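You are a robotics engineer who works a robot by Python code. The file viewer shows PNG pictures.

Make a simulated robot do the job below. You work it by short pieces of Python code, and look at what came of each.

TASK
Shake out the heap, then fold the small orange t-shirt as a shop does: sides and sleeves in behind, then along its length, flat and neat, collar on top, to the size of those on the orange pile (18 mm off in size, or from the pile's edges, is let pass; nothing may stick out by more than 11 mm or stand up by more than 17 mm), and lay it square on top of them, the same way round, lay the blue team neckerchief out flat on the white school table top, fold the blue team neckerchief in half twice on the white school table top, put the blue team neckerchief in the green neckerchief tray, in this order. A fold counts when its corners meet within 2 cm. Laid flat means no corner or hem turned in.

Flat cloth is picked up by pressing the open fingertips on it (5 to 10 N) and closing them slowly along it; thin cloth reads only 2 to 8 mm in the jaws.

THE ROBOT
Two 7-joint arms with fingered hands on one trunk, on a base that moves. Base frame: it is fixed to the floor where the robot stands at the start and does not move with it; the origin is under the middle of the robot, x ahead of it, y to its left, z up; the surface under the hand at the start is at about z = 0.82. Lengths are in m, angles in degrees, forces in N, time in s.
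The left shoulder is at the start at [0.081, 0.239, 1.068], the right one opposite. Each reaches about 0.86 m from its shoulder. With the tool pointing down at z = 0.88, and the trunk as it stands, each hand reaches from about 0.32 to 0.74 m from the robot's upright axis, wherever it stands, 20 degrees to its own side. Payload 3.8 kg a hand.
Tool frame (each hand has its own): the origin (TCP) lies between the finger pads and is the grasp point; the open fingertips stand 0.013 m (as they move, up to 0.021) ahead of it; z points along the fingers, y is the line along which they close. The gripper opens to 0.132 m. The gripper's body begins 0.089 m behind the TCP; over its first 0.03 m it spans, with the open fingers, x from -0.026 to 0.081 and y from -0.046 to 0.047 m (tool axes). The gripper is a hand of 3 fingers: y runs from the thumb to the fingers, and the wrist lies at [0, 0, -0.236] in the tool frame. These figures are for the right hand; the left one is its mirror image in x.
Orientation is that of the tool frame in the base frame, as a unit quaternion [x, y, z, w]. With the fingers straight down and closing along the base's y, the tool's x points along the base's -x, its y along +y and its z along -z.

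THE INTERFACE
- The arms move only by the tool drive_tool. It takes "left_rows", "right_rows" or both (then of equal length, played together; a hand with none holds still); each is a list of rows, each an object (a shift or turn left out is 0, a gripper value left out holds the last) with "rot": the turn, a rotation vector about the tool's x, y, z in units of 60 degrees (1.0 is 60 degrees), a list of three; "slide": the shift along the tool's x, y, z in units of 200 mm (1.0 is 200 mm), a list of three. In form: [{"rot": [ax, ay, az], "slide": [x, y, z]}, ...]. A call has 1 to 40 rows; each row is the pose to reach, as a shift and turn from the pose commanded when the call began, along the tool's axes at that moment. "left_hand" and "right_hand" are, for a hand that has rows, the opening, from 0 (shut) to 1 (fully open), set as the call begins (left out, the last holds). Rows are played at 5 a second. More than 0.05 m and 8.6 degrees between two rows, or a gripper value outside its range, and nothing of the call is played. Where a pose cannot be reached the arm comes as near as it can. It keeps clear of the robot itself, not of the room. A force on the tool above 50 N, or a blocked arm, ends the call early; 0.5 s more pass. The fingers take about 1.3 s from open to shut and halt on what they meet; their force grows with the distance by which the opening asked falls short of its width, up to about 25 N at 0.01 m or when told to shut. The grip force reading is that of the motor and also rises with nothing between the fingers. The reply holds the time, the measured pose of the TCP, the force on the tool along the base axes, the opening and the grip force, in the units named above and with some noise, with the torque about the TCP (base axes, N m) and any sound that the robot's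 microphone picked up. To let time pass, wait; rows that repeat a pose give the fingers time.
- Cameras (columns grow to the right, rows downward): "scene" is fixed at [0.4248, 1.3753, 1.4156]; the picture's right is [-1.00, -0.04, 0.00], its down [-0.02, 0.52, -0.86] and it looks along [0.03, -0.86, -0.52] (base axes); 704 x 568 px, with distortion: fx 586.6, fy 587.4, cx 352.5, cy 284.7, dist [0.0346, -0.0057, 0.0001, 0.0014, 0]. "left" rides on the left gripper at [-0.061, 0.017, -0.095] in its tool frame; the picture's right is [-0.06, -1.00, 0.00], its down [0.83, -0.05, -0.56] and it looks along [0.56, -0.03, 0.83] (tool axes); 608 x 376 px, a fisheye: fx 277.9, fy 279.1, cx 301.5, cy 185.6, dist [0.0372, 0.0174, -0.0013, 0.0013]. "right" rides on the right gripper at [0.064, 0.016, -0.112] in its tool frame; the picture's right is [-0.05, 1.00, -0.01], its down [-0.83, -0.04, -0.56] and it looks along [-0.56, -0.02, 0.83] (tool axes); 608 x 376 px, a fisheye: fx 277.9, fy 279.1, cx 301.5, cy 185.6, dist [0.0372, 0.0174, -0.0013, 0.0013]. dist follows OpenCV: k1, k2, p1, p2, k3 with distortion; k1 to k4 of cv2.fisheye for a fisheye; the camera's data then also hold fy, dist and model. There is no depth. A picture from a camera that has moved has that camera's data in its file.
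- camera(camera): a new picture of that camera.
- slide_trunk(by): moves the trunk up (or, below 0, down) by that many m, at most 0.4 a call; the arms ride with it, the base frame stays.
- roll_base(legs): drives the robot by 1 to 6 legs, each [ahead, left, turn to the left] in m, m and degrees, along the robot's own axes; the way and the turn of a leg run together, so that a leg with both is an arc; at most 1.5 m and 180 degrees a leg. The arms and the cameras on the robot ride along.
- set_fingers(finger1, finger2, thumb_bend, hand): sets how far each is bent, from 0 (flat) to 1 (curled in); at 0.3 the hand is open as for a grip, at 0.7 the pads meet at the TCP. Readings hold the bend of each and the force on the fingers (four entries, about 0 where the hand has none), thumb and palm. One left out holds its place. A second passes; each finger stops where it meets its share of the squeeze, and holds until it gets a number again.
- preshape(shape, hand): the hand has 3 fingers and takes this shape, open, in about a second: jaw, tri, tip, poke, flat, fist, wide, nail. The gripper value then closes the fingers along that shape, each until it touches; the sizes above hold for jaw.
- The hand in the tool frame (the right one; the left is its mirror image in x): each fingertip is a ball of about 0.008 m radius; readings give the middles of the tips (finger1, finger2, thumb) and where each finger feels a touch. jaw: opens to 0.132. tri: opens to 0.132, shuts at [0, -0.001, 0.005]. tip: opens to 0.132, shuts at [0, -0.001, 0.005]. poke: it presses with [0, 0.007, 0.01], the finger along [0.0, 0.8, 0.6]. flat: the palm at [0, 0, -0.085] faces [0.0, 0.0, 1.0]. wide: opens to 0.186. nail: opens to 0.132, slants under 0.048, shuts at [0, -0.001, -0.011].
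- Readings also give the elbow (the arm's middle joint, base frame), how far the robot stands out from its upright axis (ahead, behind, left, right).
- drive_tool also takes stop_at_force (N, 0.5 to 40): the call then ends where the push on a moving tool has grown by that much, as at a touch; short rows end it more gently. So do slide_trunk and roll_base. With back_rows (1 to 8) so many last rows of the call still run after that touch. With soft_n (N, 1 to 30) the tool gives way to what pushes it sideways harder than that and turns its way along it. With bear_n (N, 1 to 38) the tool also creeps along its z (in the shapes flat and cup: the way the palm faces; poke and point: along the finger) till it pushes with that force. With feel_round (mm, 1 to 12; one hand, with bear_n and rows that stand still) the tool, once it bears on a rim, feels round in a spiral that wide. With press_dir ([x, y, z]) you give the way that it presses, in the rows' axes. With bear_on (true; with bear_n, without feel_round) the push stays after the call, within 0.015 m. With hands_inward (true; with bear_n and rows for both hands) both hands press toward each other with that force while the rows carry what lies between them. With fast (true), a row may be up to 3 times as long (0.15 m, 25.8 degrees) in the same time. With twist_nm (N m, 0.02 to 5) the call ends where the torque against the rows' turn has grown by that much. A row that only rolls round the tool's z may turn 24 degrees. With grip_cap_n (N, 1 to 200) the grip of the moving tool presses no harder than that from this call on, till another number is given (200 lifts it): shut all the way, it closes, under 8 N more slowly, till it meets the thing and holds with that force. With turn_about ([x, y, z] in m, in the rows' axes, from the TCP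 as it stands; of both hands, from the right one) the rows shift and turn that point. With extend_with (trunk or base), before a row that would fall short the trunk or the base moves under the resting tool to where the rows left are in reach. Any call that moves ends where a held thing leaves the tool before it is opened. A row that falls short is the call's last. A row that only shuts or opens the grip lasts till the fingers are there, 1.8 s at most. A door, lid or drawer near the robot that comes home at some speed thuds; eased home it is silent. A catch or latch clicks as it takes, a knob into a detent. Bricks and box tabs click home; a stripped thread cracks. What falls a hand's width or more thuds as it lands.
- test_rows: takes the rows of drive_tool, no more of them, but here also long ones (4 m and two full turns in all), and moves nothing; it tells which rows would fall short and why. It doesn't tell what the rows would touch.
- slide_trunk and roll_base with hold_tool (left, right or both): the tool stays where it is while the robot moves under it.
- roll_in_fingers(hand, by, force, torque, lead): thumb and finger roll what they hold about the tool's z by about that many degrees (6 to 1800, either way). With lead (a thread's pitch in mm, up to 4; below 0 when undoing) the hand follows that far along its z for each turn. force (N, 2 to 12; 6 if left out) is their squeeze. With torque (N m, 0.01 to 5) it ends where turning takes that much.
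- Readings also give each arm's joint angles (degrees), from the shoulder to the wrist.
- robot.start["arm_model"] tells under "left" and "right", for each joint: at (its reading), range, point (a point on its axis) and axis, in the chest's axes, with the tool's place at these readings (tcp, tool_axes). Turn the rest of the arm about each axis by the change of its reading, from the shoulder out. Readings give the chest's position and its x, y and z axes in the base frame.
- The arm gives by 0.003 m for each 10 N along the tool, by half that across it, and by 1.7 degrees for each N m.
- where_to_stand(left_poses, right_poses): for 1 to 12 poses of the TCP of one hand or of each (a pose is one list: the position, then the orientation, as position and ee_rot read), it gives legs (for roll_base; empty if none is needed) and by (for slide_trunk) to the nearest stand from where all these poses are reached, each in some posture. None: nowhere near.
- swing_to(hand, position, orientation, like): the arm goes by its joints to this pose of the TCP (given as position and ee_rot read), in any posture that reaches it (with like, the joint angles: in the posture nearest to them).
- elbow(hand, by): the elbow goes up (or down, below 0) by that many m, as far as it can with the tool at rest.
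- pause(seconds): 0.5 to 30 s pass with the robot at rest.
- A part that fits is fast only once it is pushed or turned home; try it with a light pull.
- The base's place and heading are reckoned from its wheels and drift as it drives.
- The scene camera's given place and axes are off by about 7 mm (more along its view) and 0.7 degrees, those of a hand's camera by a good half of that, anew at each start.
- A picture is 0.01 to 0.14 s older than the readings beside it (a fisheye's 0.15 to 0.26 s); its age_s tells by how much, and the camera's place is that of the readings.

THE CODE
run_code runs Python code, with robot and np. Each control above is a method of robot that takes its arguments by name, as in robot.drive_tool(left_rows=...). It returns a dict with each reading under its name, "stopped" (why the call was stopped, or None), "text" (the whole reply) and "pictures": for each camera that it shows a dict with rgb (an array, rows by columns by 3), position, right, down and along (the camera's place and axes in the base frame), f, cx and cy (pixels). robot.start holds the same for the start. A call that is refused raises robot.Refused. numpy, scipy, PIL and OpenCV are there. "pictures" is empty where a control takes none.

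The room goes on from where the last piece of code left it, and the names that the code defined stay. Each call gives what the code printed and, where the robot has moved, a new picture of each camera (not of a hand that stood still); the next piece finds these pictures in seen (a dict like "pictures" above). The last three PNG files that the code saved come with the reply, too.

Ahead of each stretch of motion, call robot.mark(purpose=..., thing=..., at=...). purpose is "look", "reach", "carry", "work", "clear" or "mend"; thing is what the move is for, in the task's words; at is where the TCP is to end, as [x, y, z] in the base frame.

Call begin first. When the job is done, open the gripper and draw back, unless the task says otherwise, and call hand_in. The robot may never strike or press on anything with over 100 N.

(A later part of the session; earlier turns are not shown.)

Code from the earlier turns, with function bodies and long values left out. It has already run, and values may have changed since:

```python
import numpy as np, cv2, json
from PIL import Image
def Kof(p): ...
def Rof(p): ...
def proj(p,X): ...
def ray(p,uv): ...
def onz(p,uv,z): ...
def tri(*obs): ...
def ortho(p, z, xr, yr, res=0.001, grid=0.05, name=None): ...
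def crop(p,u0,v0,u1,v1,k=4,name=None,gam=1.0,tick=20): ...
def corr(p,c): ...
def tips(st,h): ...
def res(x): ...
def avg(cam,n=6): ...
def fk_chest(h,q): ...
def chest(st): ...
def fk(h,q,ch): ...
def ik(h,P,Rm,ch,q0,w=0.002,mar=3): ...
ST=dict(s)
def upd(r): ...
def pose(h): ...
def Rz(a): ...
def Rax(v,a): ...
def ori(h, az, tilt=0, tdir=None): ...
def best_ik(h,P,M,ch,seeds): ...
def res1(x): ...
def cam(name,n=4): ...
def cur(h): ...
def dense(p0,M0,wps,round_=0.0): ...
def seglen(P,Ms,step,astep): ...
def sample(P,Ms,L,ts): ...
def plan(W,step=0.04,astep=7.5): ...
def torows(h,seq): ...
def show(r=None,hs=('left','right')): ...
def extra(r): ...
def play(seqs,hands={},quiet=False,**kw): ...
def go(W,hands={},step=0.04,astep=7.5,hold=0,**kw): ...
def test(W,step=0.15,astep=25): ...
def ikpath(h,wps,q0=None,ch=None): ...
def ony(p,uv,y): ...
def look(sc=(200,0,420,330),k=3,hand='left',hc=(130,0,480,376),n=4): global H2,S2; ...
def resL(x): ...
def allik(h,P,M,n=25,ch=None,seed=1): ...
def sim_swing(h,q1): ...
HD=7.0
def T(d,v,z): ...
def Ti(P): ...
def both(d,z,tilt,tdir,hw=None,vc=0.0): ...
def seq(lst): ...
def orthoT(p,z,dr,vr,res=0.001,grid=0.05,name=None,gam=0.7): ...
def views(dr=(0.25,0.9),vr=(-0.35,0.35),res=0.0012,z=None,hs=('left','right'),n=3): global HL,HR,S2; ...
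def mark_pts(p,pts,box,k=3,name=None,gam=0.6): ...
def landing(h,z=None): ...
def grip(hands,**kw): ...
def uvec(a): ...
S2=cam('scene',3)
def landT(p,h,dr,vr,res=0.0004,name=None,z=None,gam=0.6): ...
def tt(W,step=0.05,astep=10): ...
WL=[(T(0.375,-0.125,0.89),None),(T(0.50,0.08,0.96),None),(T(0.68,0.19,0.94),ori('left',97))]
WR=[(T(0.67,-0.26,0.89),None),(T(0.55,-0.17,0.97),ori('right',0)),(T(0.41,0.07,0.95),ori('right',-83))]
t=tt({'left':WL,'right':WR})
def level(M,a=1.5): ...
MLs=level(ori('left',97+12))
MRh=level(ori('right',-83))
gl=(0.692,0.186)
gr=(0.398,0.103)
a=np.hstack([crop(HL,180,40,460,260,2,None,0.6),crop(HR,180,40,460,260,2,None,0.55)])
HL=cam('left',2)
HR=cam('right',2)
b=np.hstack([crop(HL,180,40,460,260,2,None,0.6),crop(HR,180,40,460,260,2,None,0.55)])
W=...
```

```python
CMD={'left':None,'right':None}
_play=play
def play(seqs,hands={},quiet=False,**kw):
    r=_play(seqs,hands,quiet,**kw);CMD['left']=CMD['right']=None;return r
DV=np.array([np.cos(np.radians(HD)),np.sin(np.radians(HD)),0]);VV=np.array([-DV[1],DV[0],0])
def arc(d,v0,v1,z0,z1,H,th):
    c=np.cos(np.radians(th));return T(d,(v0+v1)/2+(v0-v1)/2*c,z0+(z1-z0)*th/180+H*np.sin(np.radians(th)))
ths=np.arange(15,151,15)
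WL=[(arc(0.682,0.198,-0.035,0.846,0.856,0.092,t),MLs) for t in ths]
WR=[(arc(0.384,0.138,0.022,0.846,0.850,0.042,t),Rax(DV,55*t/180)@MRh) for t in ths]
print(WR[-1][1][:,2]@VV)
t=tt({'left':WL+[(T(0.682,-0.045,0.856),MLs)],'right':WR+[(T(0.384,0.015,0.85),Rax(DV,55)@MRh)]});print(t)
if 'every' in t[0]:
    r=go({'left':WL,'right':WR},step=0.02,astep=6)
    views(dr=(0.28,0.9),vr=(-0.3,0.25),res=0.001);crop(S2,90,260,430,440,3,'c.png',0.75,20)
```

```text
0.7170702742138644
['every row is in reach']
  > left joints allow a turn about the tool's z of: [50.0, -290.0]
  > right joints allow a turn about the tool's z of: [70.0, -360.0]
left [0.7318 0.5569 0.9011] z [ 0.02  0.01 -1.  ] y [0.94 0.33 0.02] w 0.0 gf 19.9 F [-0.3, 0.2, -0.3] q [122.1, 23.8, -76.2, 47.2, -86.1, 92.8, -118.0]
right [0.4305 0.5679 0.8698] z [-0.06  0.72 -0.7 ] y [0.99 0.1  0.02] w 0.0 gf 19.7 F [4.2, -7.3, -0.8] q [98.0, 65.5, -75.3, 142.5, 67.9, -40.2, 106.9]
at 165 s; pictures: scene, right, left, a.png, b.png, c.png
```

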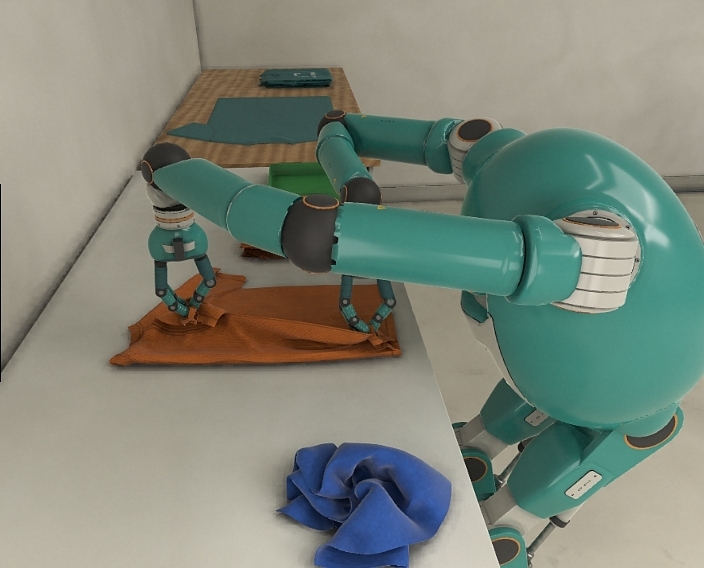

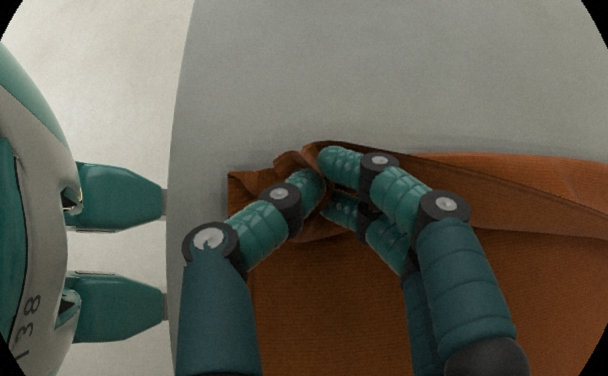

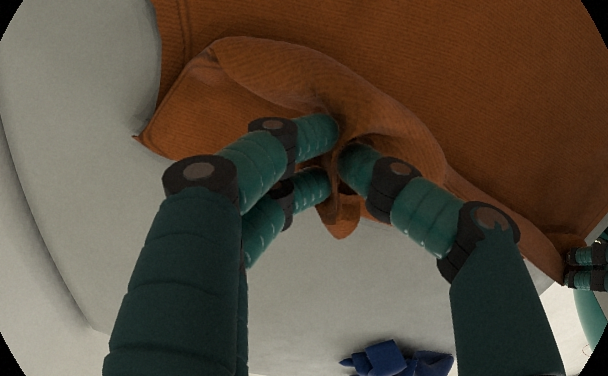

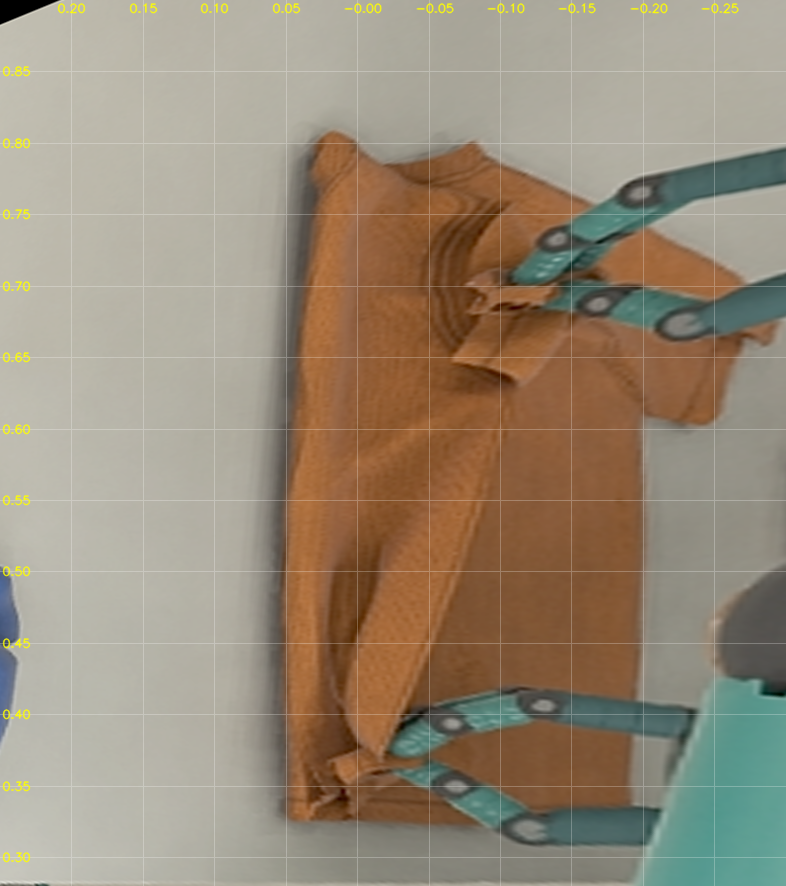

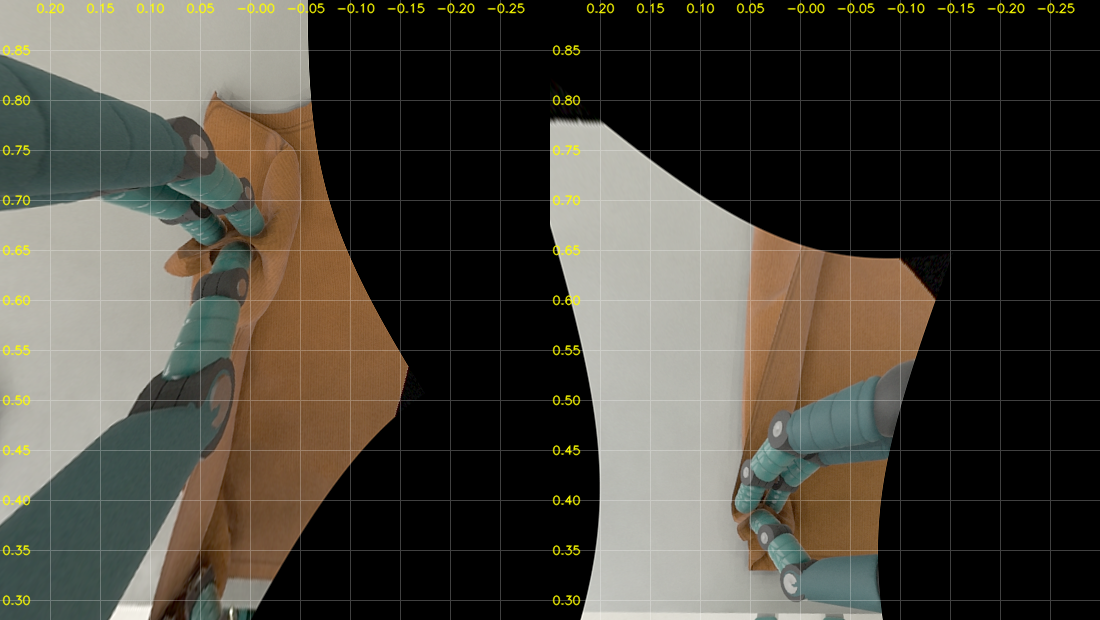

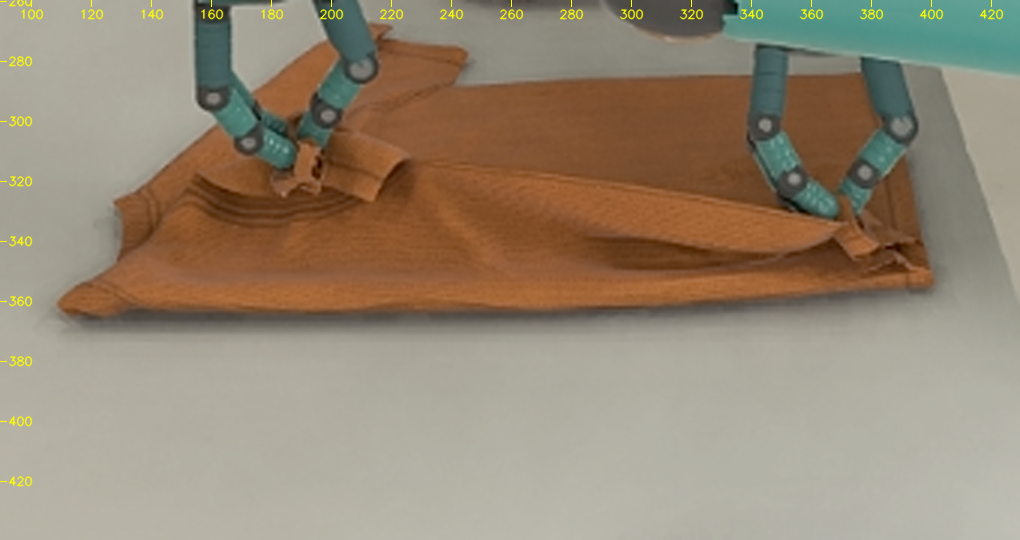

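```python
def MLt(al,be): return Rax(VV,-be)@Rax(DV,al)@MLs
def MRt(al,be=0): return Rax(VV,-be)@Rax(DV,al)@MRh
print(MLt(60,30)[:,2]@np.array([DV,VV,[0,0,1]]).T)
for al,be,ar,br in[(20,10,70,0),(35,20,75,0),(50,30,80,0),(60,35,80,0),(60,35,80,-15),(45,15,80,0)]:
    W={'left':[(T(0.682,0.005,0.905),MLt(al,be))],'right':[(T(0.384,0.04,0.866),MRt(ar,br))]}
    print(al,be,ar,br,tt(W,0.05,10))
```

```text
[ 0.2697  0.8684 -0.416 ]
20 10 70 0 ['every row is in reach']
35 20 75 0 ['every row is in reach']
50 30 80 0 ['every row is in reach']
60 35 80 0 ['left hand would fall short: row 7 (row 7: the arm is stretched; short by 0.003 m and 10.0 degrees; the last pose is in reach with the trunk moved by -0.1 m; with extend_with the robot looks for a place from which the rows are in reach)']
60 35 80 -15 ['left hand would fall short: row 7 (row 7: the arm is stretched; short by 0.003 m and 11.0 degrees; the last pose is in reach with the trunk moved by -0.1 m; with extend_with the robot looks for a place from which the rows are in reach)']
45 15 80 0 ['every row is in reach']
at 165 s; pictures: scene
```

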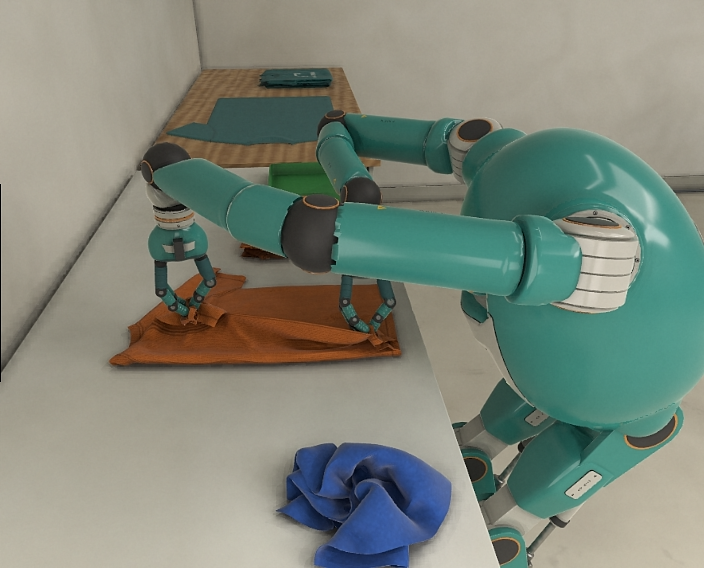

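```python
W={'left':[(T(0.682,0.000,0.905),MLt(25,12)),(T(0.682,0.005,0.903),MLt(52,27))],'right':[(T(0.384,0.042,0.870),MRt(60)),(T(0.384,0.046,0.868),MRt(73))]}
t=tt(W,0.05,10);print(t)
if 'every' in t[0]:
    r=go(W,step=0.02,astep=6);print(Ti(ST['right_elbow']),Ti(ST['left_elbow']))
    views(dr=(0.28,0.9),vr=(-0.3,0.25),res=0.001);crop(S2,90,260,430,440,4,'c.png',0.75,20)
```

```text
['every row is in reach']
  > left joints allow a turn about the tool's z of: [60.0, -280.0]
  > right joints allow a turn about the tool's z of: [100.0, -360.0]
left [0.7282 0.581  0.9039] z [ 0.21  0.81 -0.54] y [0.77 0.2  0.6 ] w 0.0 gf 20.0 F [-0.4, 0.2, 0.1] q [123.4, -11.5, -99.9, 10.4, -117.2, 106.7, -114.1]
right [0.4279 0.5841 0.8689] z [-0.09  0.95 -0.29] y [1.  0.1 0. ] w 0.0 gf 20.2 F [5.2, -6.6, -0.5] q [76.5, 67.7, -73.8, 138.1, 54.2, -9.1, 98.6]
[ 0.3511 -0.4736  0.9919] [0.3854 0.0179 1.0569]
at 168 s; pictures: scene, right, left, a.png, b.png, c.png
```

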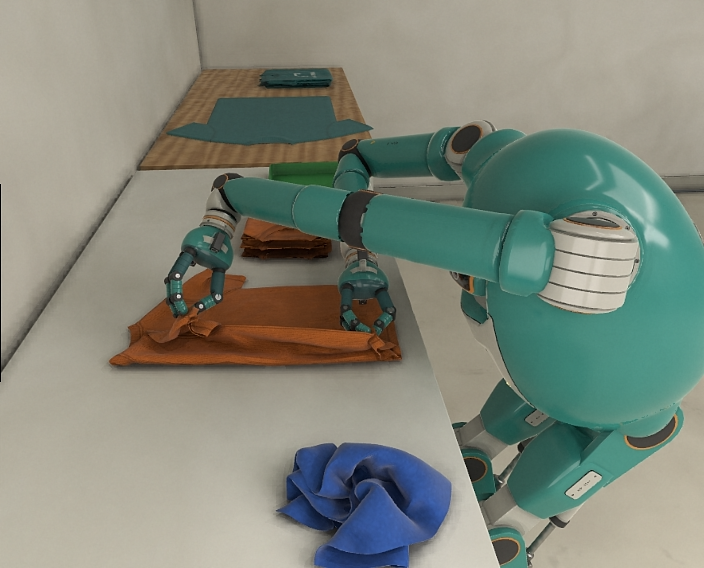

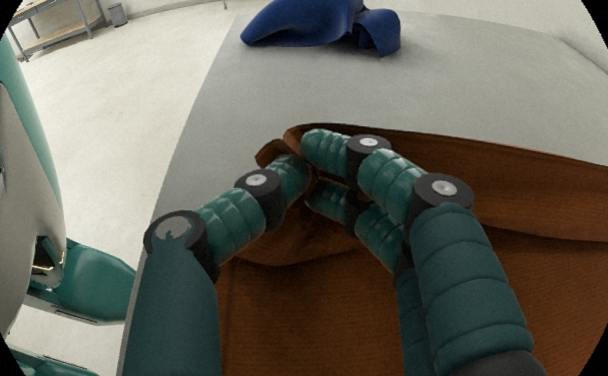

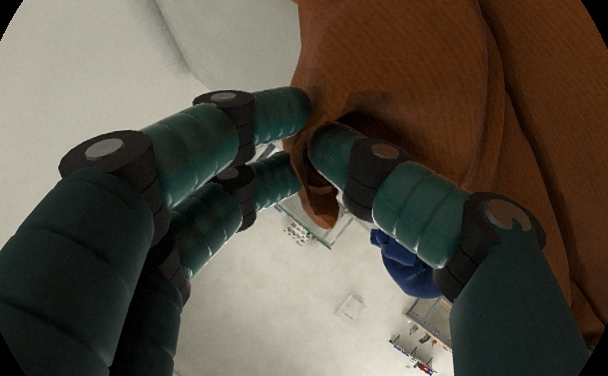

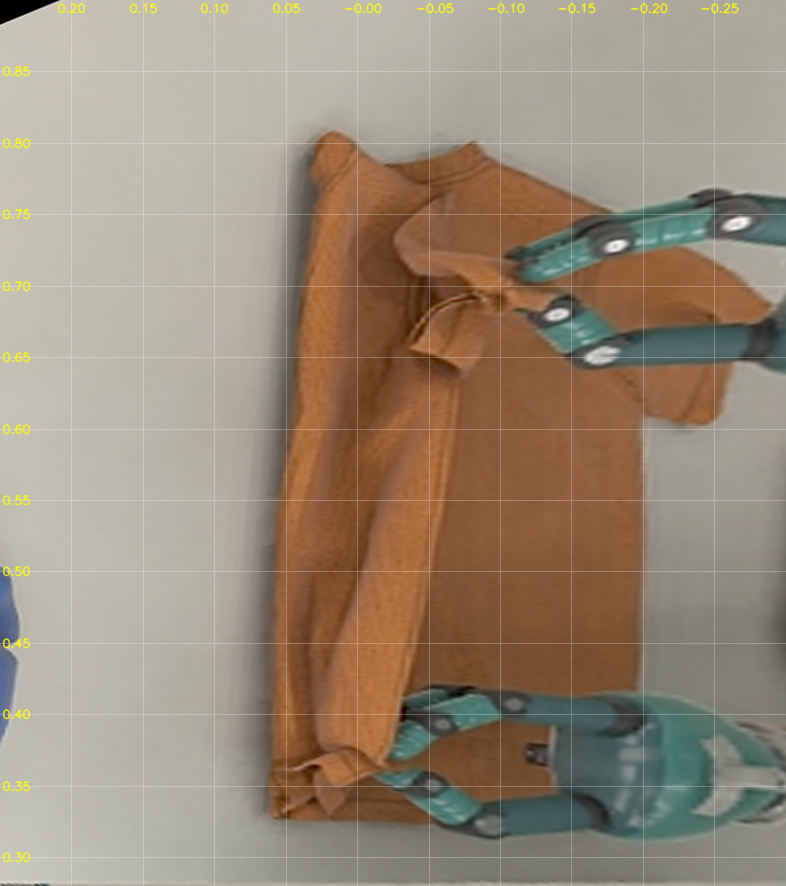

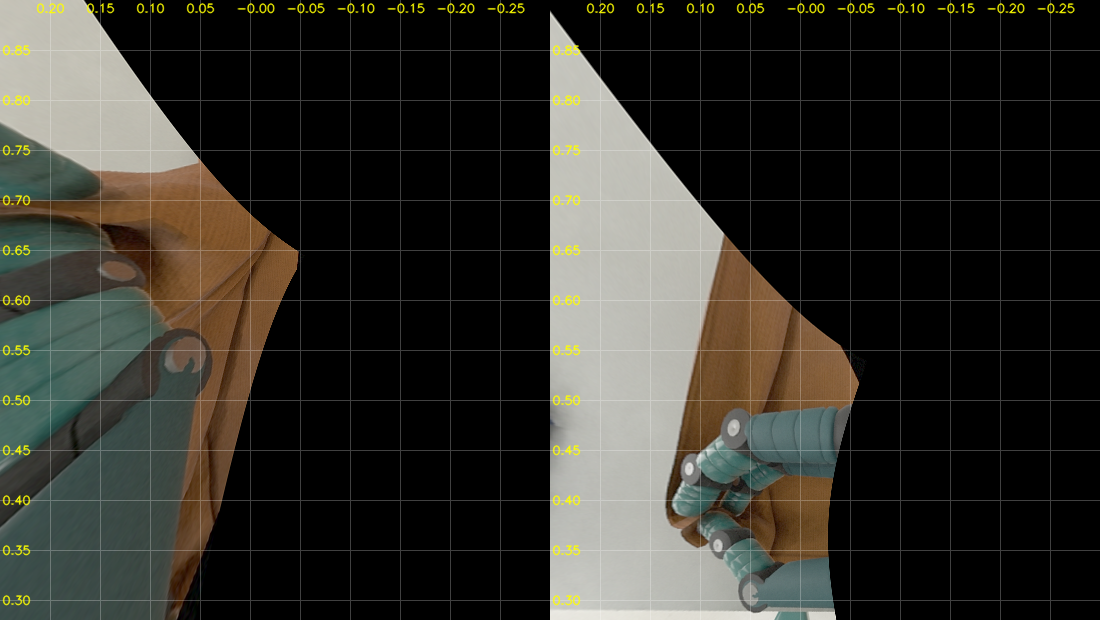

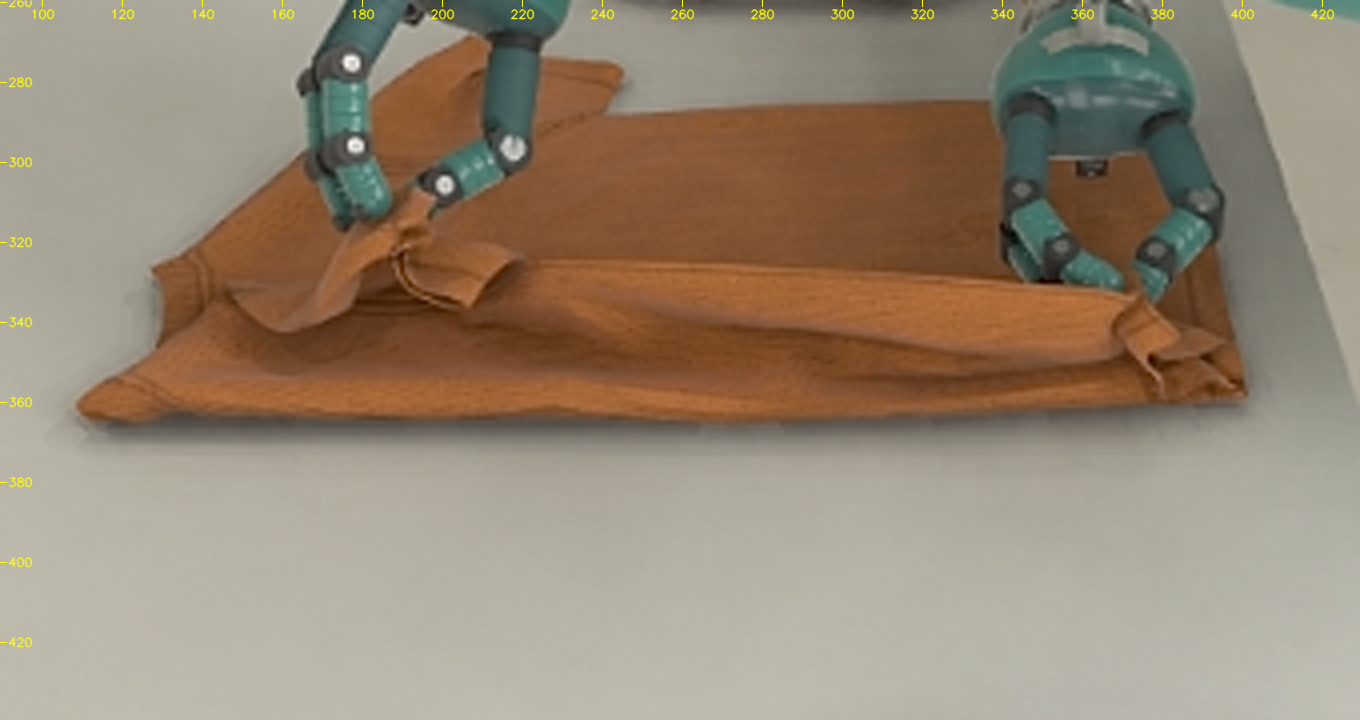

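```python
robot.mark(purpose='mend',thing='left side fold too deep: open it out again',at=T(0.682,0.2,0.845).tolist())
W={'left':[(T(0.682,0.05,0.955),MLt(35,15)),(T(0.682,0.12,0.935),MLt(15,5)),(T(0.682,0.172,0.885),MLt(0,0)),(T(0.682,0.199,0.848),MLt(0,0)),(T(0.682,0.200,0.841),MLt(0,0))],
   'right':[(T(0.384,0.068,0.892),MRt(55)),(T(0.384,0.102,0.882),MRt(30)),(T(0.384,0.127,0.862),MRt(10)),(T(0.384,0.139,0.847),MRt(0)),(T(0.384,0.140,0.842),MRt(0))]}
t=tt(W,0.05,10);print(t)
if 'every' in t[0]:
    r=go(W,step=0.02,astep=7,quiet=True)
    r=go({'left':[(T(0.680,0.204,0.840),None)],'right':[(T(0.368,0.140,0.841),None)]},{'left':0.036,'right':0.036},step=0.005)
    views(dr=(0.28,0.9),vr=(-0.3,0.3),res=0.001)
```

```text
['every row is in reach']
  > left joints allow a turn about the tool's z of: [40.0, -300.0]
  > right joints allow a turn about the tool's z of: [60.0, -280.0]
  > left joints allow a turn about the tool's z of: [40.0, -300.0]
  > right joints allow a turn about the tool's z of: [60.0, -280.0]
left [0.7029 0.7778 0.8399] z [ 0.02  0.01 -1.  ] y [0.94 0.33 0.03] w 0.0365 gf 0.0 F [0.0, 0.2, 0.2] q [112.0, 56.8, -83.2, 74.1, -83.5, 82.2, -126.2]
right [0.4015 0.6768 0.8404] z [ 0.03  0.   -1.  ] y [0.99 0.12 0.03] w 0.0359 gf 0.1 F [2.5, -8.0, -1.0] q [126.0, 15.4, -82.6, 102.7, 94.0, -81.0, 113.7]
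at 172 s; pictures: scene, right, left, a.png, b.png
```

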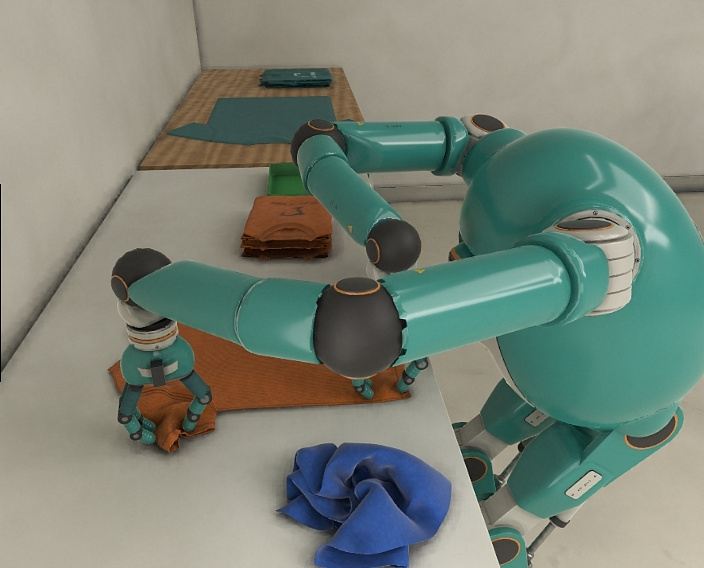

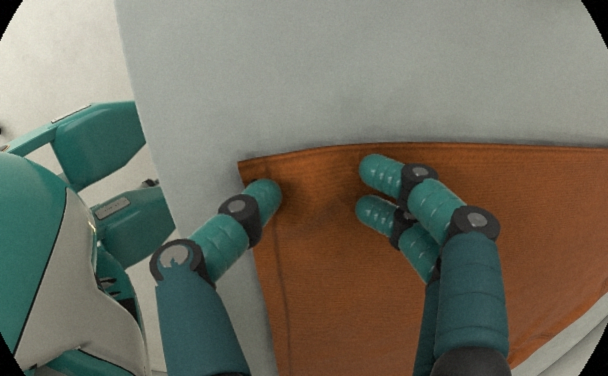

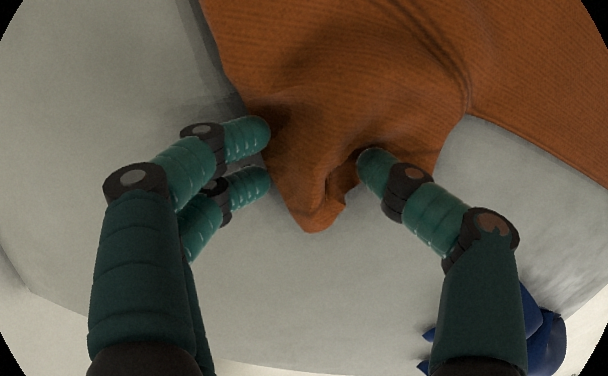

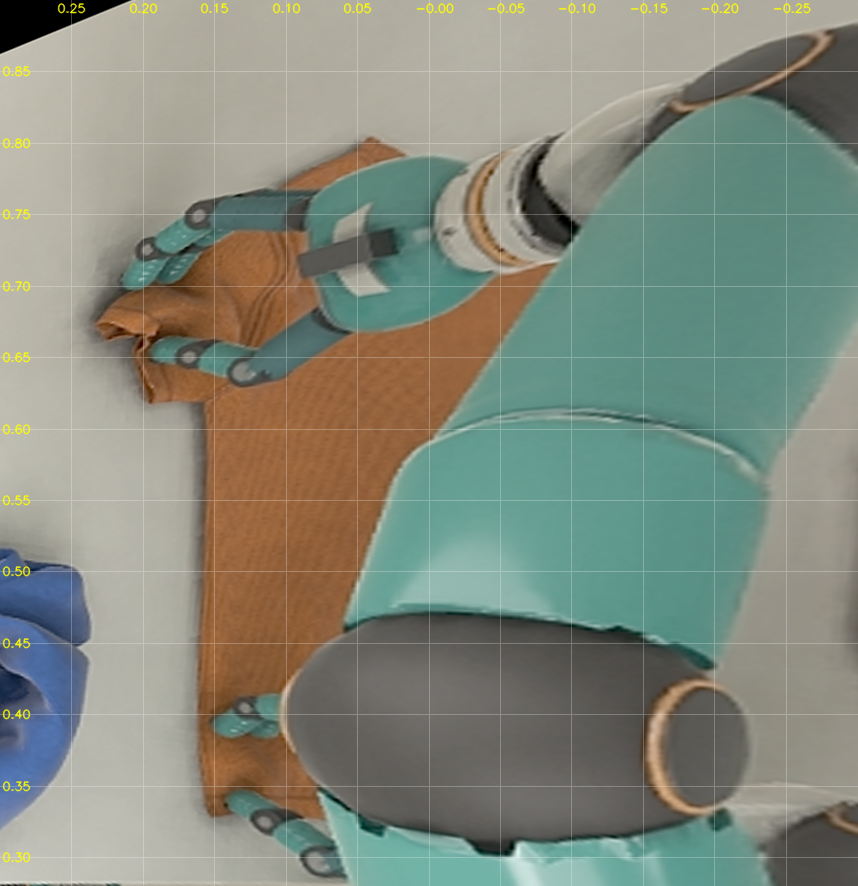

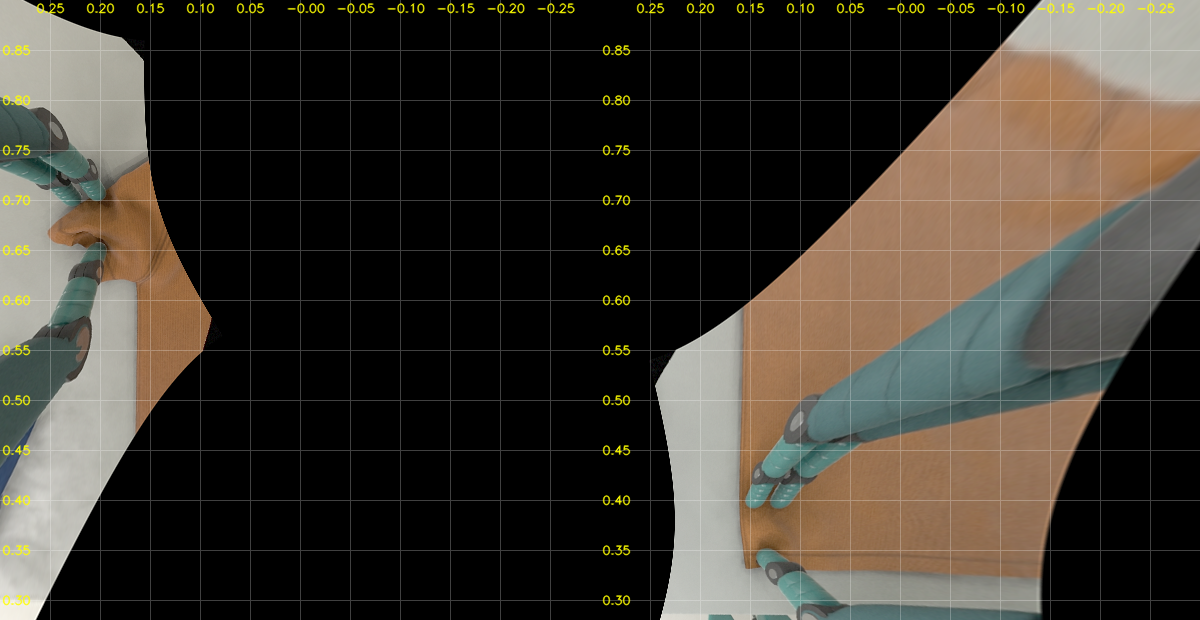

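```python
r=go({'left':[(T(0.678,0.201,0.848),None),(T(0.671,0.192,0.847),None),(T(0.671,0.192,0.840),None)]},step=0.008,quiet=True)
r=play({'left':[cur('left')]*4},bear_n=3,quiet=True);zl=pose('left')[0][2]
r=go({'left':[(T(0.686,0.197,zl),None)]},{'left':0.064},step=0.004,bear_n=3)
HL=cam('left',2);crop(HL,100,0,520,300,2,'c.png',0.6)
MLs=level(ori('left',187));MRh=level(ori('right',7))
W={'left':[(T(0.686,0.197,0.87),None),(T(0.685,0.21,0.90),MLs)],'right':[(T(0.368,0.14,0.87),None),(T(0.358,0.125,0.895),MRh)]}
print(tt(W))
print('fold end',tt({'right':[(T(0.368,0.14,0.87),None),(T(0.358,0.125,0.895),MRh),(T(0.356,0.12,0.84),MRh),(T(0.356,0.075,0.89),Rax(DV,20)@MRh),(T(0.356,0.02,0.85),Rax(DV,45)@MRh),(T(0.356,-0.03,0.85),Rax(DV,45)@MRh)]}))
```

```text
> left joints allow a turn about the tool's z of: [40.0, -300.0]
  > left joints allow a turn about the tool's z of: [40.0, -300.0]
  > left joints allow a turn about the tool's z of: [40.0, -300.0]
left [0.71   0.771  0.8352] z [ 0.02  0.01 -1.  ] y [0.94 0.33 0.02] w 0.0456 gf 4.0 F [-0.5, -0.5, 0.6] q [111.8, 54.7, -82.9, 71.5, -83.8, 82.3, -126.8]
['every row is in reach']
fold end ['right hand would fall short: row 16, 17 (row 16: joint 4, 6 at its end (1 is at the shoulder); short by 0.007 m and 2.0 degrees; another posture of the arm reaches the last pose; with extend_with the robot looks for a place from which the rows are in reach)']
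at 176 s; pictures: scene, left, c.png
```

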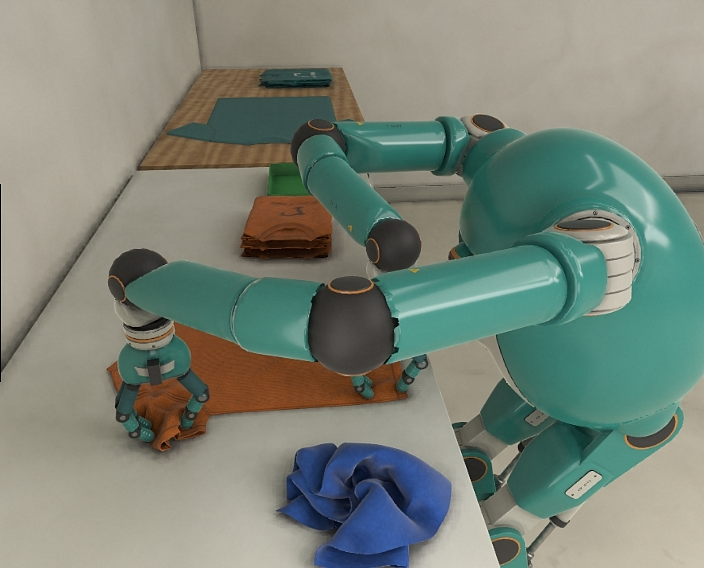

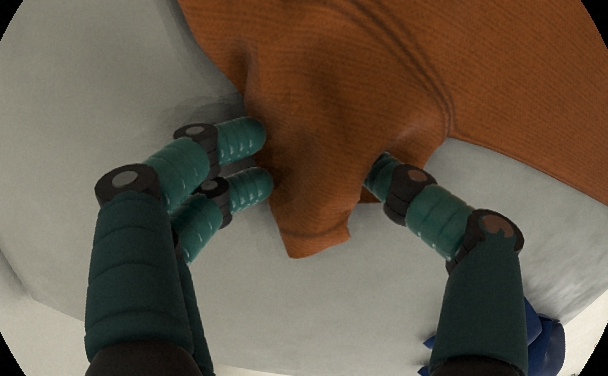

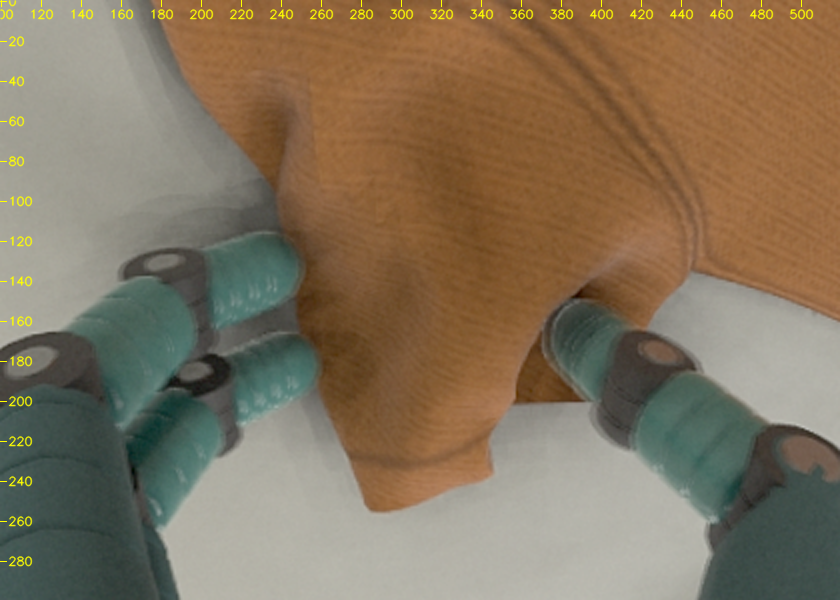

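```python
W={'left':[(T(0.686,0.197,0.87),None),(T(0.688,0.215,0.895),MLs)],'right':[(T(0.368,0.14,0.87),None),(T(0.360,0.125,0.895),MRh)]}
r=go(W,{'left':0.034,'right':0.032},step=0.02,astep=8,grip_cap_n=200)
HL=cam('left',3);HR=cam('right',3);S2=cam('scene',3)
Image.fromarray(np.hstack([landT(HL,'left',(0.58,0.8),(0.10,0.30),z=0.832),landT(S2,'left',(0.58,0.8),(0.10,0.30),z=0.832),landT(HR,'right',(0.28,0.50),(0.02,0.2),gam=0.55)])).save('a.png')
orthoT(S2,0.827,(0.28,0.9),(-0.3,0.3),0.0008,name='b.png');
```

```text
> left joints allow a turn about the tool's z of: [40.0, -300.0]
  > right joints allow a turn about the tool's z of: [60.0, -280.0]
  > stopped in row 3 (right hand): the held thing left the tool; the commanded pose is now the measured one
STOPPED: stopped in row 3 (right hand): the held thing left the tool; the commanded pose is now the measured one
left [0.7102 0.7716 0.8547] z [ 0.03  0.   -1.  ] y [0.94 0.33 0.03] w 0.0338 gf 0.0 F [0.1, -0.4, 0.2] q [113.2, 55.3, -82.0, 71.8, -83.3, 84.3, -126.6]
right [0.4016 0.6755 0.857 ] z [ 0.03  0.   -1.  ] y [0.99 0.13 0.03] w 0.0313 gf 0.1 F [2.6, -8.3, -1.3] q [127.0, 16.2, -80.8, 103.2, 95.5, -82.5, 113.5]
Traceback (most recent call last):
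  File "code75", line 5, in <module>
    Image.fromarray(np.hstack([landT(HL,'left',(0.58,0.8),(0.10,0.30),z=0.832),landT(S2,'left',(0.58,0.8),(0.10,0.30),z=0.832),landT(HR,'right',(0.28,0.50),(0.02,0.2),gam=0.55)])).save('a.png')
                    ~~~~~~~~~^^^^^^^^^^^^^^^^^^^^^^^^^^^^^^^^^^^^^^^^^^^^^^^^^^^^^^^^^^^^^^^^^^^^^^^^^^^^^^^^^^^^^^^^^^^^^^^^^^^^^^^^^^^^^^^^^^^^^^^^^^^^^^^^^^^^^^^^^^^^^^^^^^^^^
ValueError: all the input array dimensions except for the concatenation axis must match exactly, but along dimension 0, the array at index 0 has size 551 and the array at index 2 has size 550
at 177 s; pictures: scene, right, left
```

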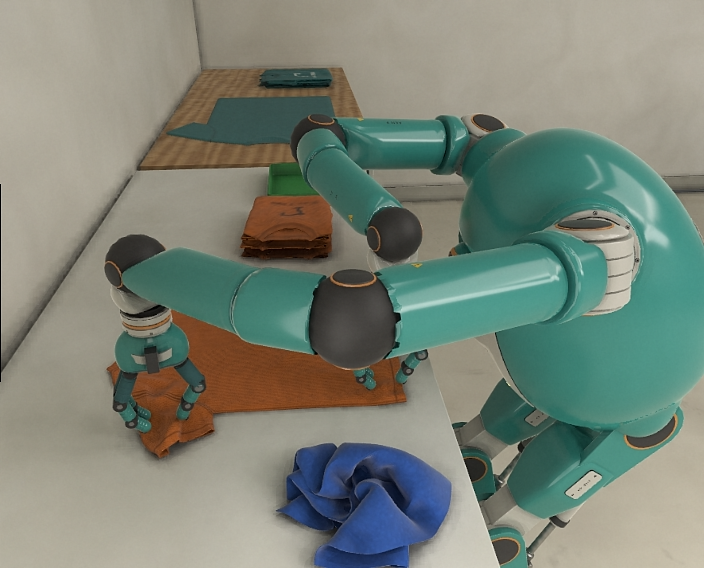

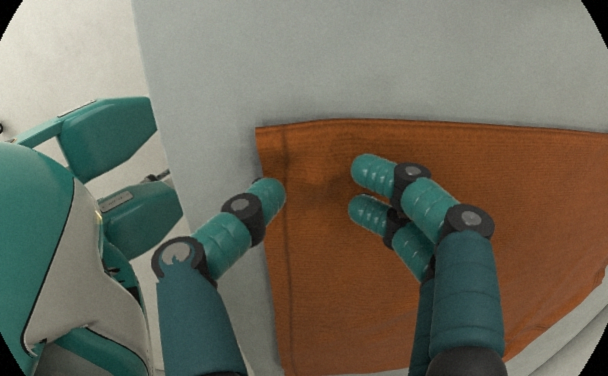

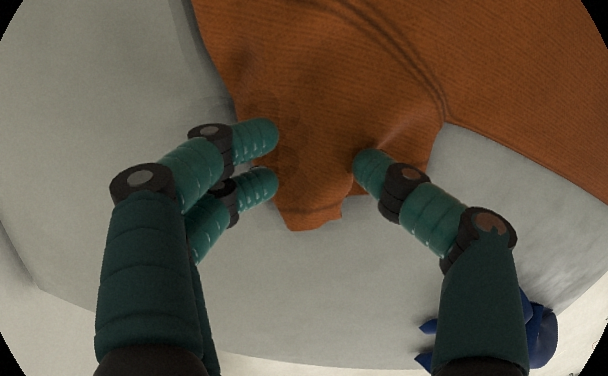

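```python
def hs(ims):
    H=max(i.shape[0] for i in ims);return np.hstack([np.pad(i,((0,H-i.shape[0]),(0,4),(0,0))) for i in ims])
def vs(ims):
    Wd=max(i.shape[1] for i in ims);return np.vstack([np.pad(i,((0,4),(0,Wd-i.shape[1]),(0,0))) for i in ims])
def sv(im,n): Image.fromarray(im).save(n)
W={'left':[(T(0.688,0.215,0.895),MLs)],'right':[(T(0.362,0.125,0.895),MRh)]}
r=go(W,step=0.02,astep=8)
HL=cam('left',3);HR=cam('right',3);S2=cam('scene',3)
sv(hs([landT(HL,'left',(0.58,0.8),(0.10,0.30),z=0.832),landT(S2,'left',(0.58,0.8),(0.10,0.30),z=0.832),landT(HR,'right',(0.28,0.50),(0.02,0.2),gam=0.55)]),'a.png')
orthoT(S2,0.827,(0.28,0.9),(-0.3,0.3),0.0008,name='b.png');
```

```text
> left joints allow a turn about the tool's z of: [120.0, -230.0]
  > right joints allow a turn about the tool's z of: [150.0, -190.0]
left [0.7083 0.7892 0.8953] z [-0.    0.03 -1.  ] y [-0.12  0.99  0.03] w 0.034 gf 0.0 F [0.0, 0.2, -0.1] q [118.7, 56.4, -85.5, 68.8, -79.2, 88.5, -52.3]
right [0.396  0.6604 0.8954] z [-0.01  0.03 -1.  ] y [-0.12  0.99  0.03] w 0.0315 gf 0.0 F [1.0, -3.0, -0.6] q [125.1, 19.9, -73.2, 106.8, 97.5, -87.9, 24.4]
at 180 s; pictures: scene, right, left, a.png, b.png
```

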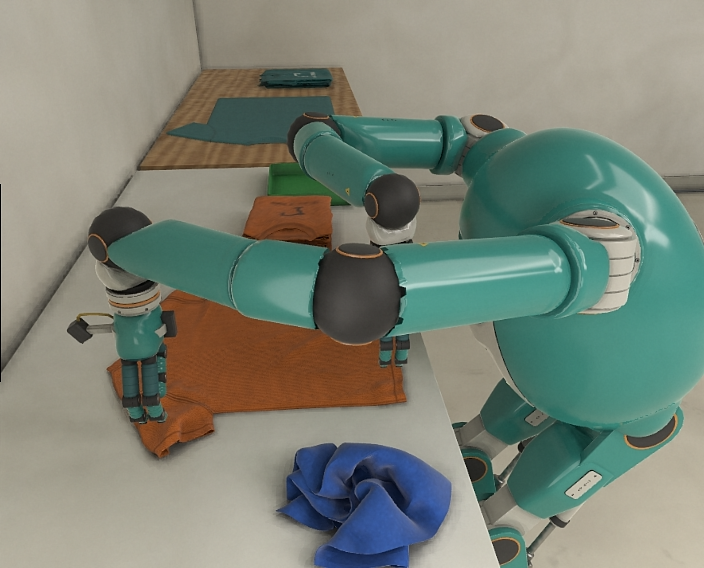

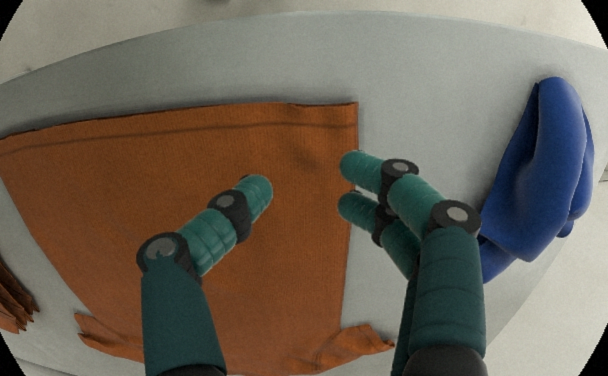

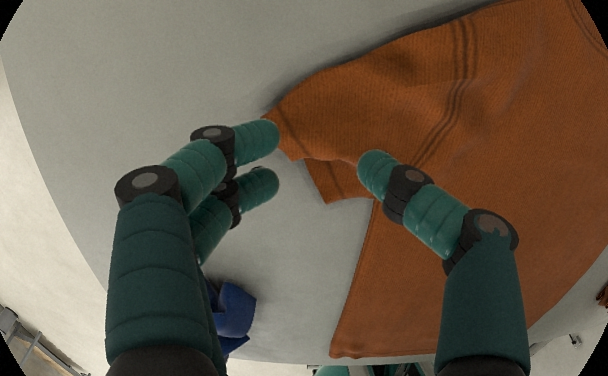

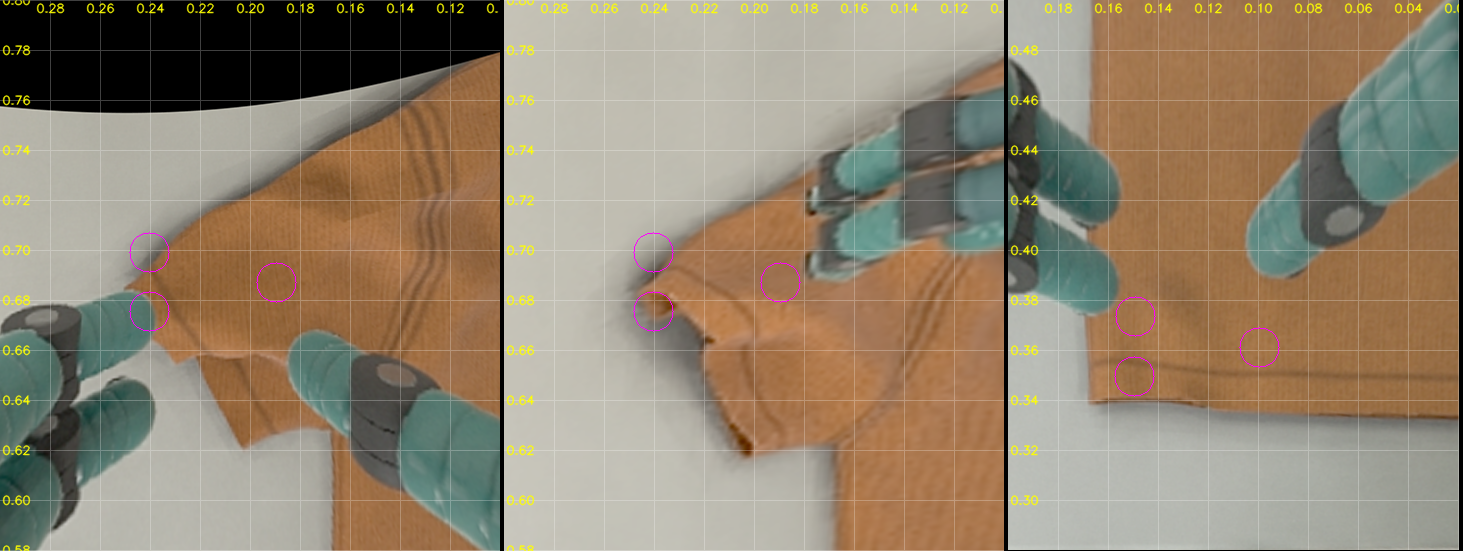

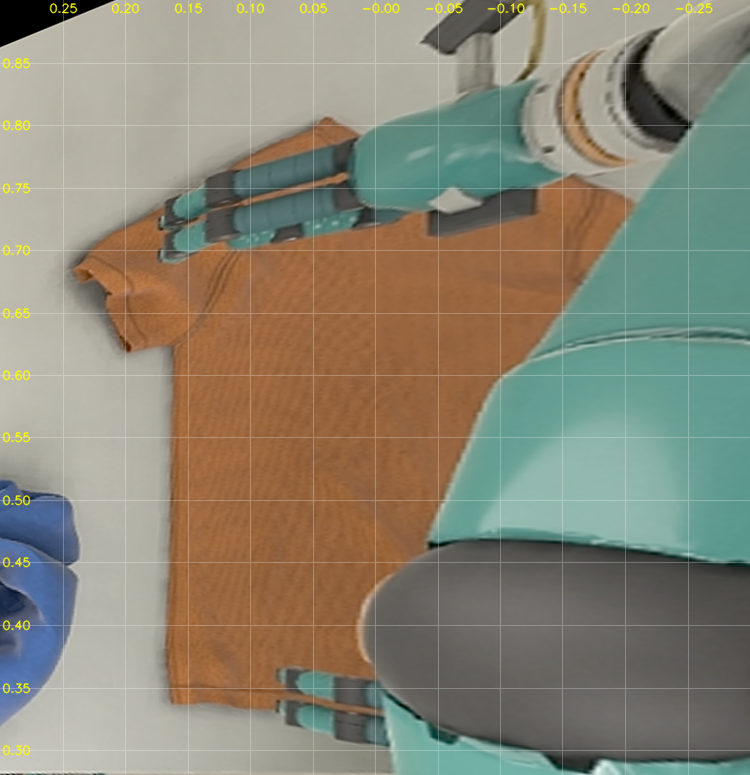

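```python
def pinch(P,N=6,rows=11,pre=0.02,zt=0.841,save=True):
    W={h:[(T(g[0],g[1],zt+pre),M),(T(g[0],g[1],zt),M)] for h,(g,M) in P.items()}
    t=tt(W)
    if 'every' not in t[0]: print(t);return False
    r=go(W,step=0.02,quiet=True)
    r=play({h:[cur(h)]*6 for h in P},bear_n=N)
    ims=[]
    a=hs([crop(cam(h,2),180,40,460,260,2,None,0.58) for h in P])
    r=play({h:[cur(h)]*rows for h in P},{h:0 for h in P},bear_n=N,grip_cap_n=7)
    b=hs([crop(cam(h,2),180,40,460,260,2,None,0.58) for h in P])
    sv(vs([a,b]),'c.png');print({h:ST[h+'_fingertips'] for h in P});return True
robot.mark(purpose='reach',thing='left sleeve and left hem corner of the t-shirt',at=T(0.684,0.207,0.838).tolist())
pinch({'left':((0.684,0.206),MLs),'right':((0.362,0.132),MRh)})
S2=cam('scene',3);orthoT(S2,0.827,(0.28,0.9),(-0.3,0.3),0.0008,name='b.png');
```

```text
> left joints allow a turn about the tool's z of: [120.0, -220.0]
  > right joints allow a turn about the tool's z of: [150.0, -190.0]
  > left joints allow a turn about the tool's z of: [120.0, -220.0]
  > right joints allow a turn about the tool's z of: [150.0, -190.0]
left [0.7075 0.7795 0.8365] z [-0.    0.02 -1.  ] y [-0.12  0.99  0.02] w 0.0344 gf 0.0 F [-0.4, 1.1, 7.2] q [113.4, 54.6, -86.1, 70.0, -81.5, 82.5, -50.7]
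right [0.3961 0.6674 0.8383] z [ 0.    0.02 -1.  ] y [-0.13  0.99  0.02] w 0.0323 gf 0.0 F [1.7, -3.4, 6.2] q [121.3, 16.9, -79.4, 105.6, 91.1, -83.5, 24.5]
  > left joints allow a turn about the tool's z of: [120.0, -220.0]
  > right joints allow a turn about the tool's z of: [150.0, -190.0]
left [0.7075 0.7793 0.8372] z [-0.    0.02 -1.  ] y [-0.12  0.99  0.02] w 0.0 gf 7.1 F [-0.3, 0.2, 5.7] q [113.4, 54.6, -86.1, 70.0, -81.6, 82.6, -50.6]
right [0.3961 0.6676 0.8387] z [ 0.    0.03 -1.  ] y [-0.13  0.99  0.03] w 0.0 gf 7.5 F [0.8, -2.9, 4.8] q [121.2, 17.0, -79.3, 105.8, 91.0, -83.4, 24.6]
{'left': [[-0.0115, 0.005, 0.006], [0.0117, 0.004, 0.0052], [0.0009, -0.0095, 0.0038]], 'right': [[0.0123, 0.0033, 0.0052], [-0.0115, 0.0038, 0.0061], [-0.0001, -0.0093, 0.0037]]}
at 185 s; pictures: scene, right, left, c.png, b.png
```

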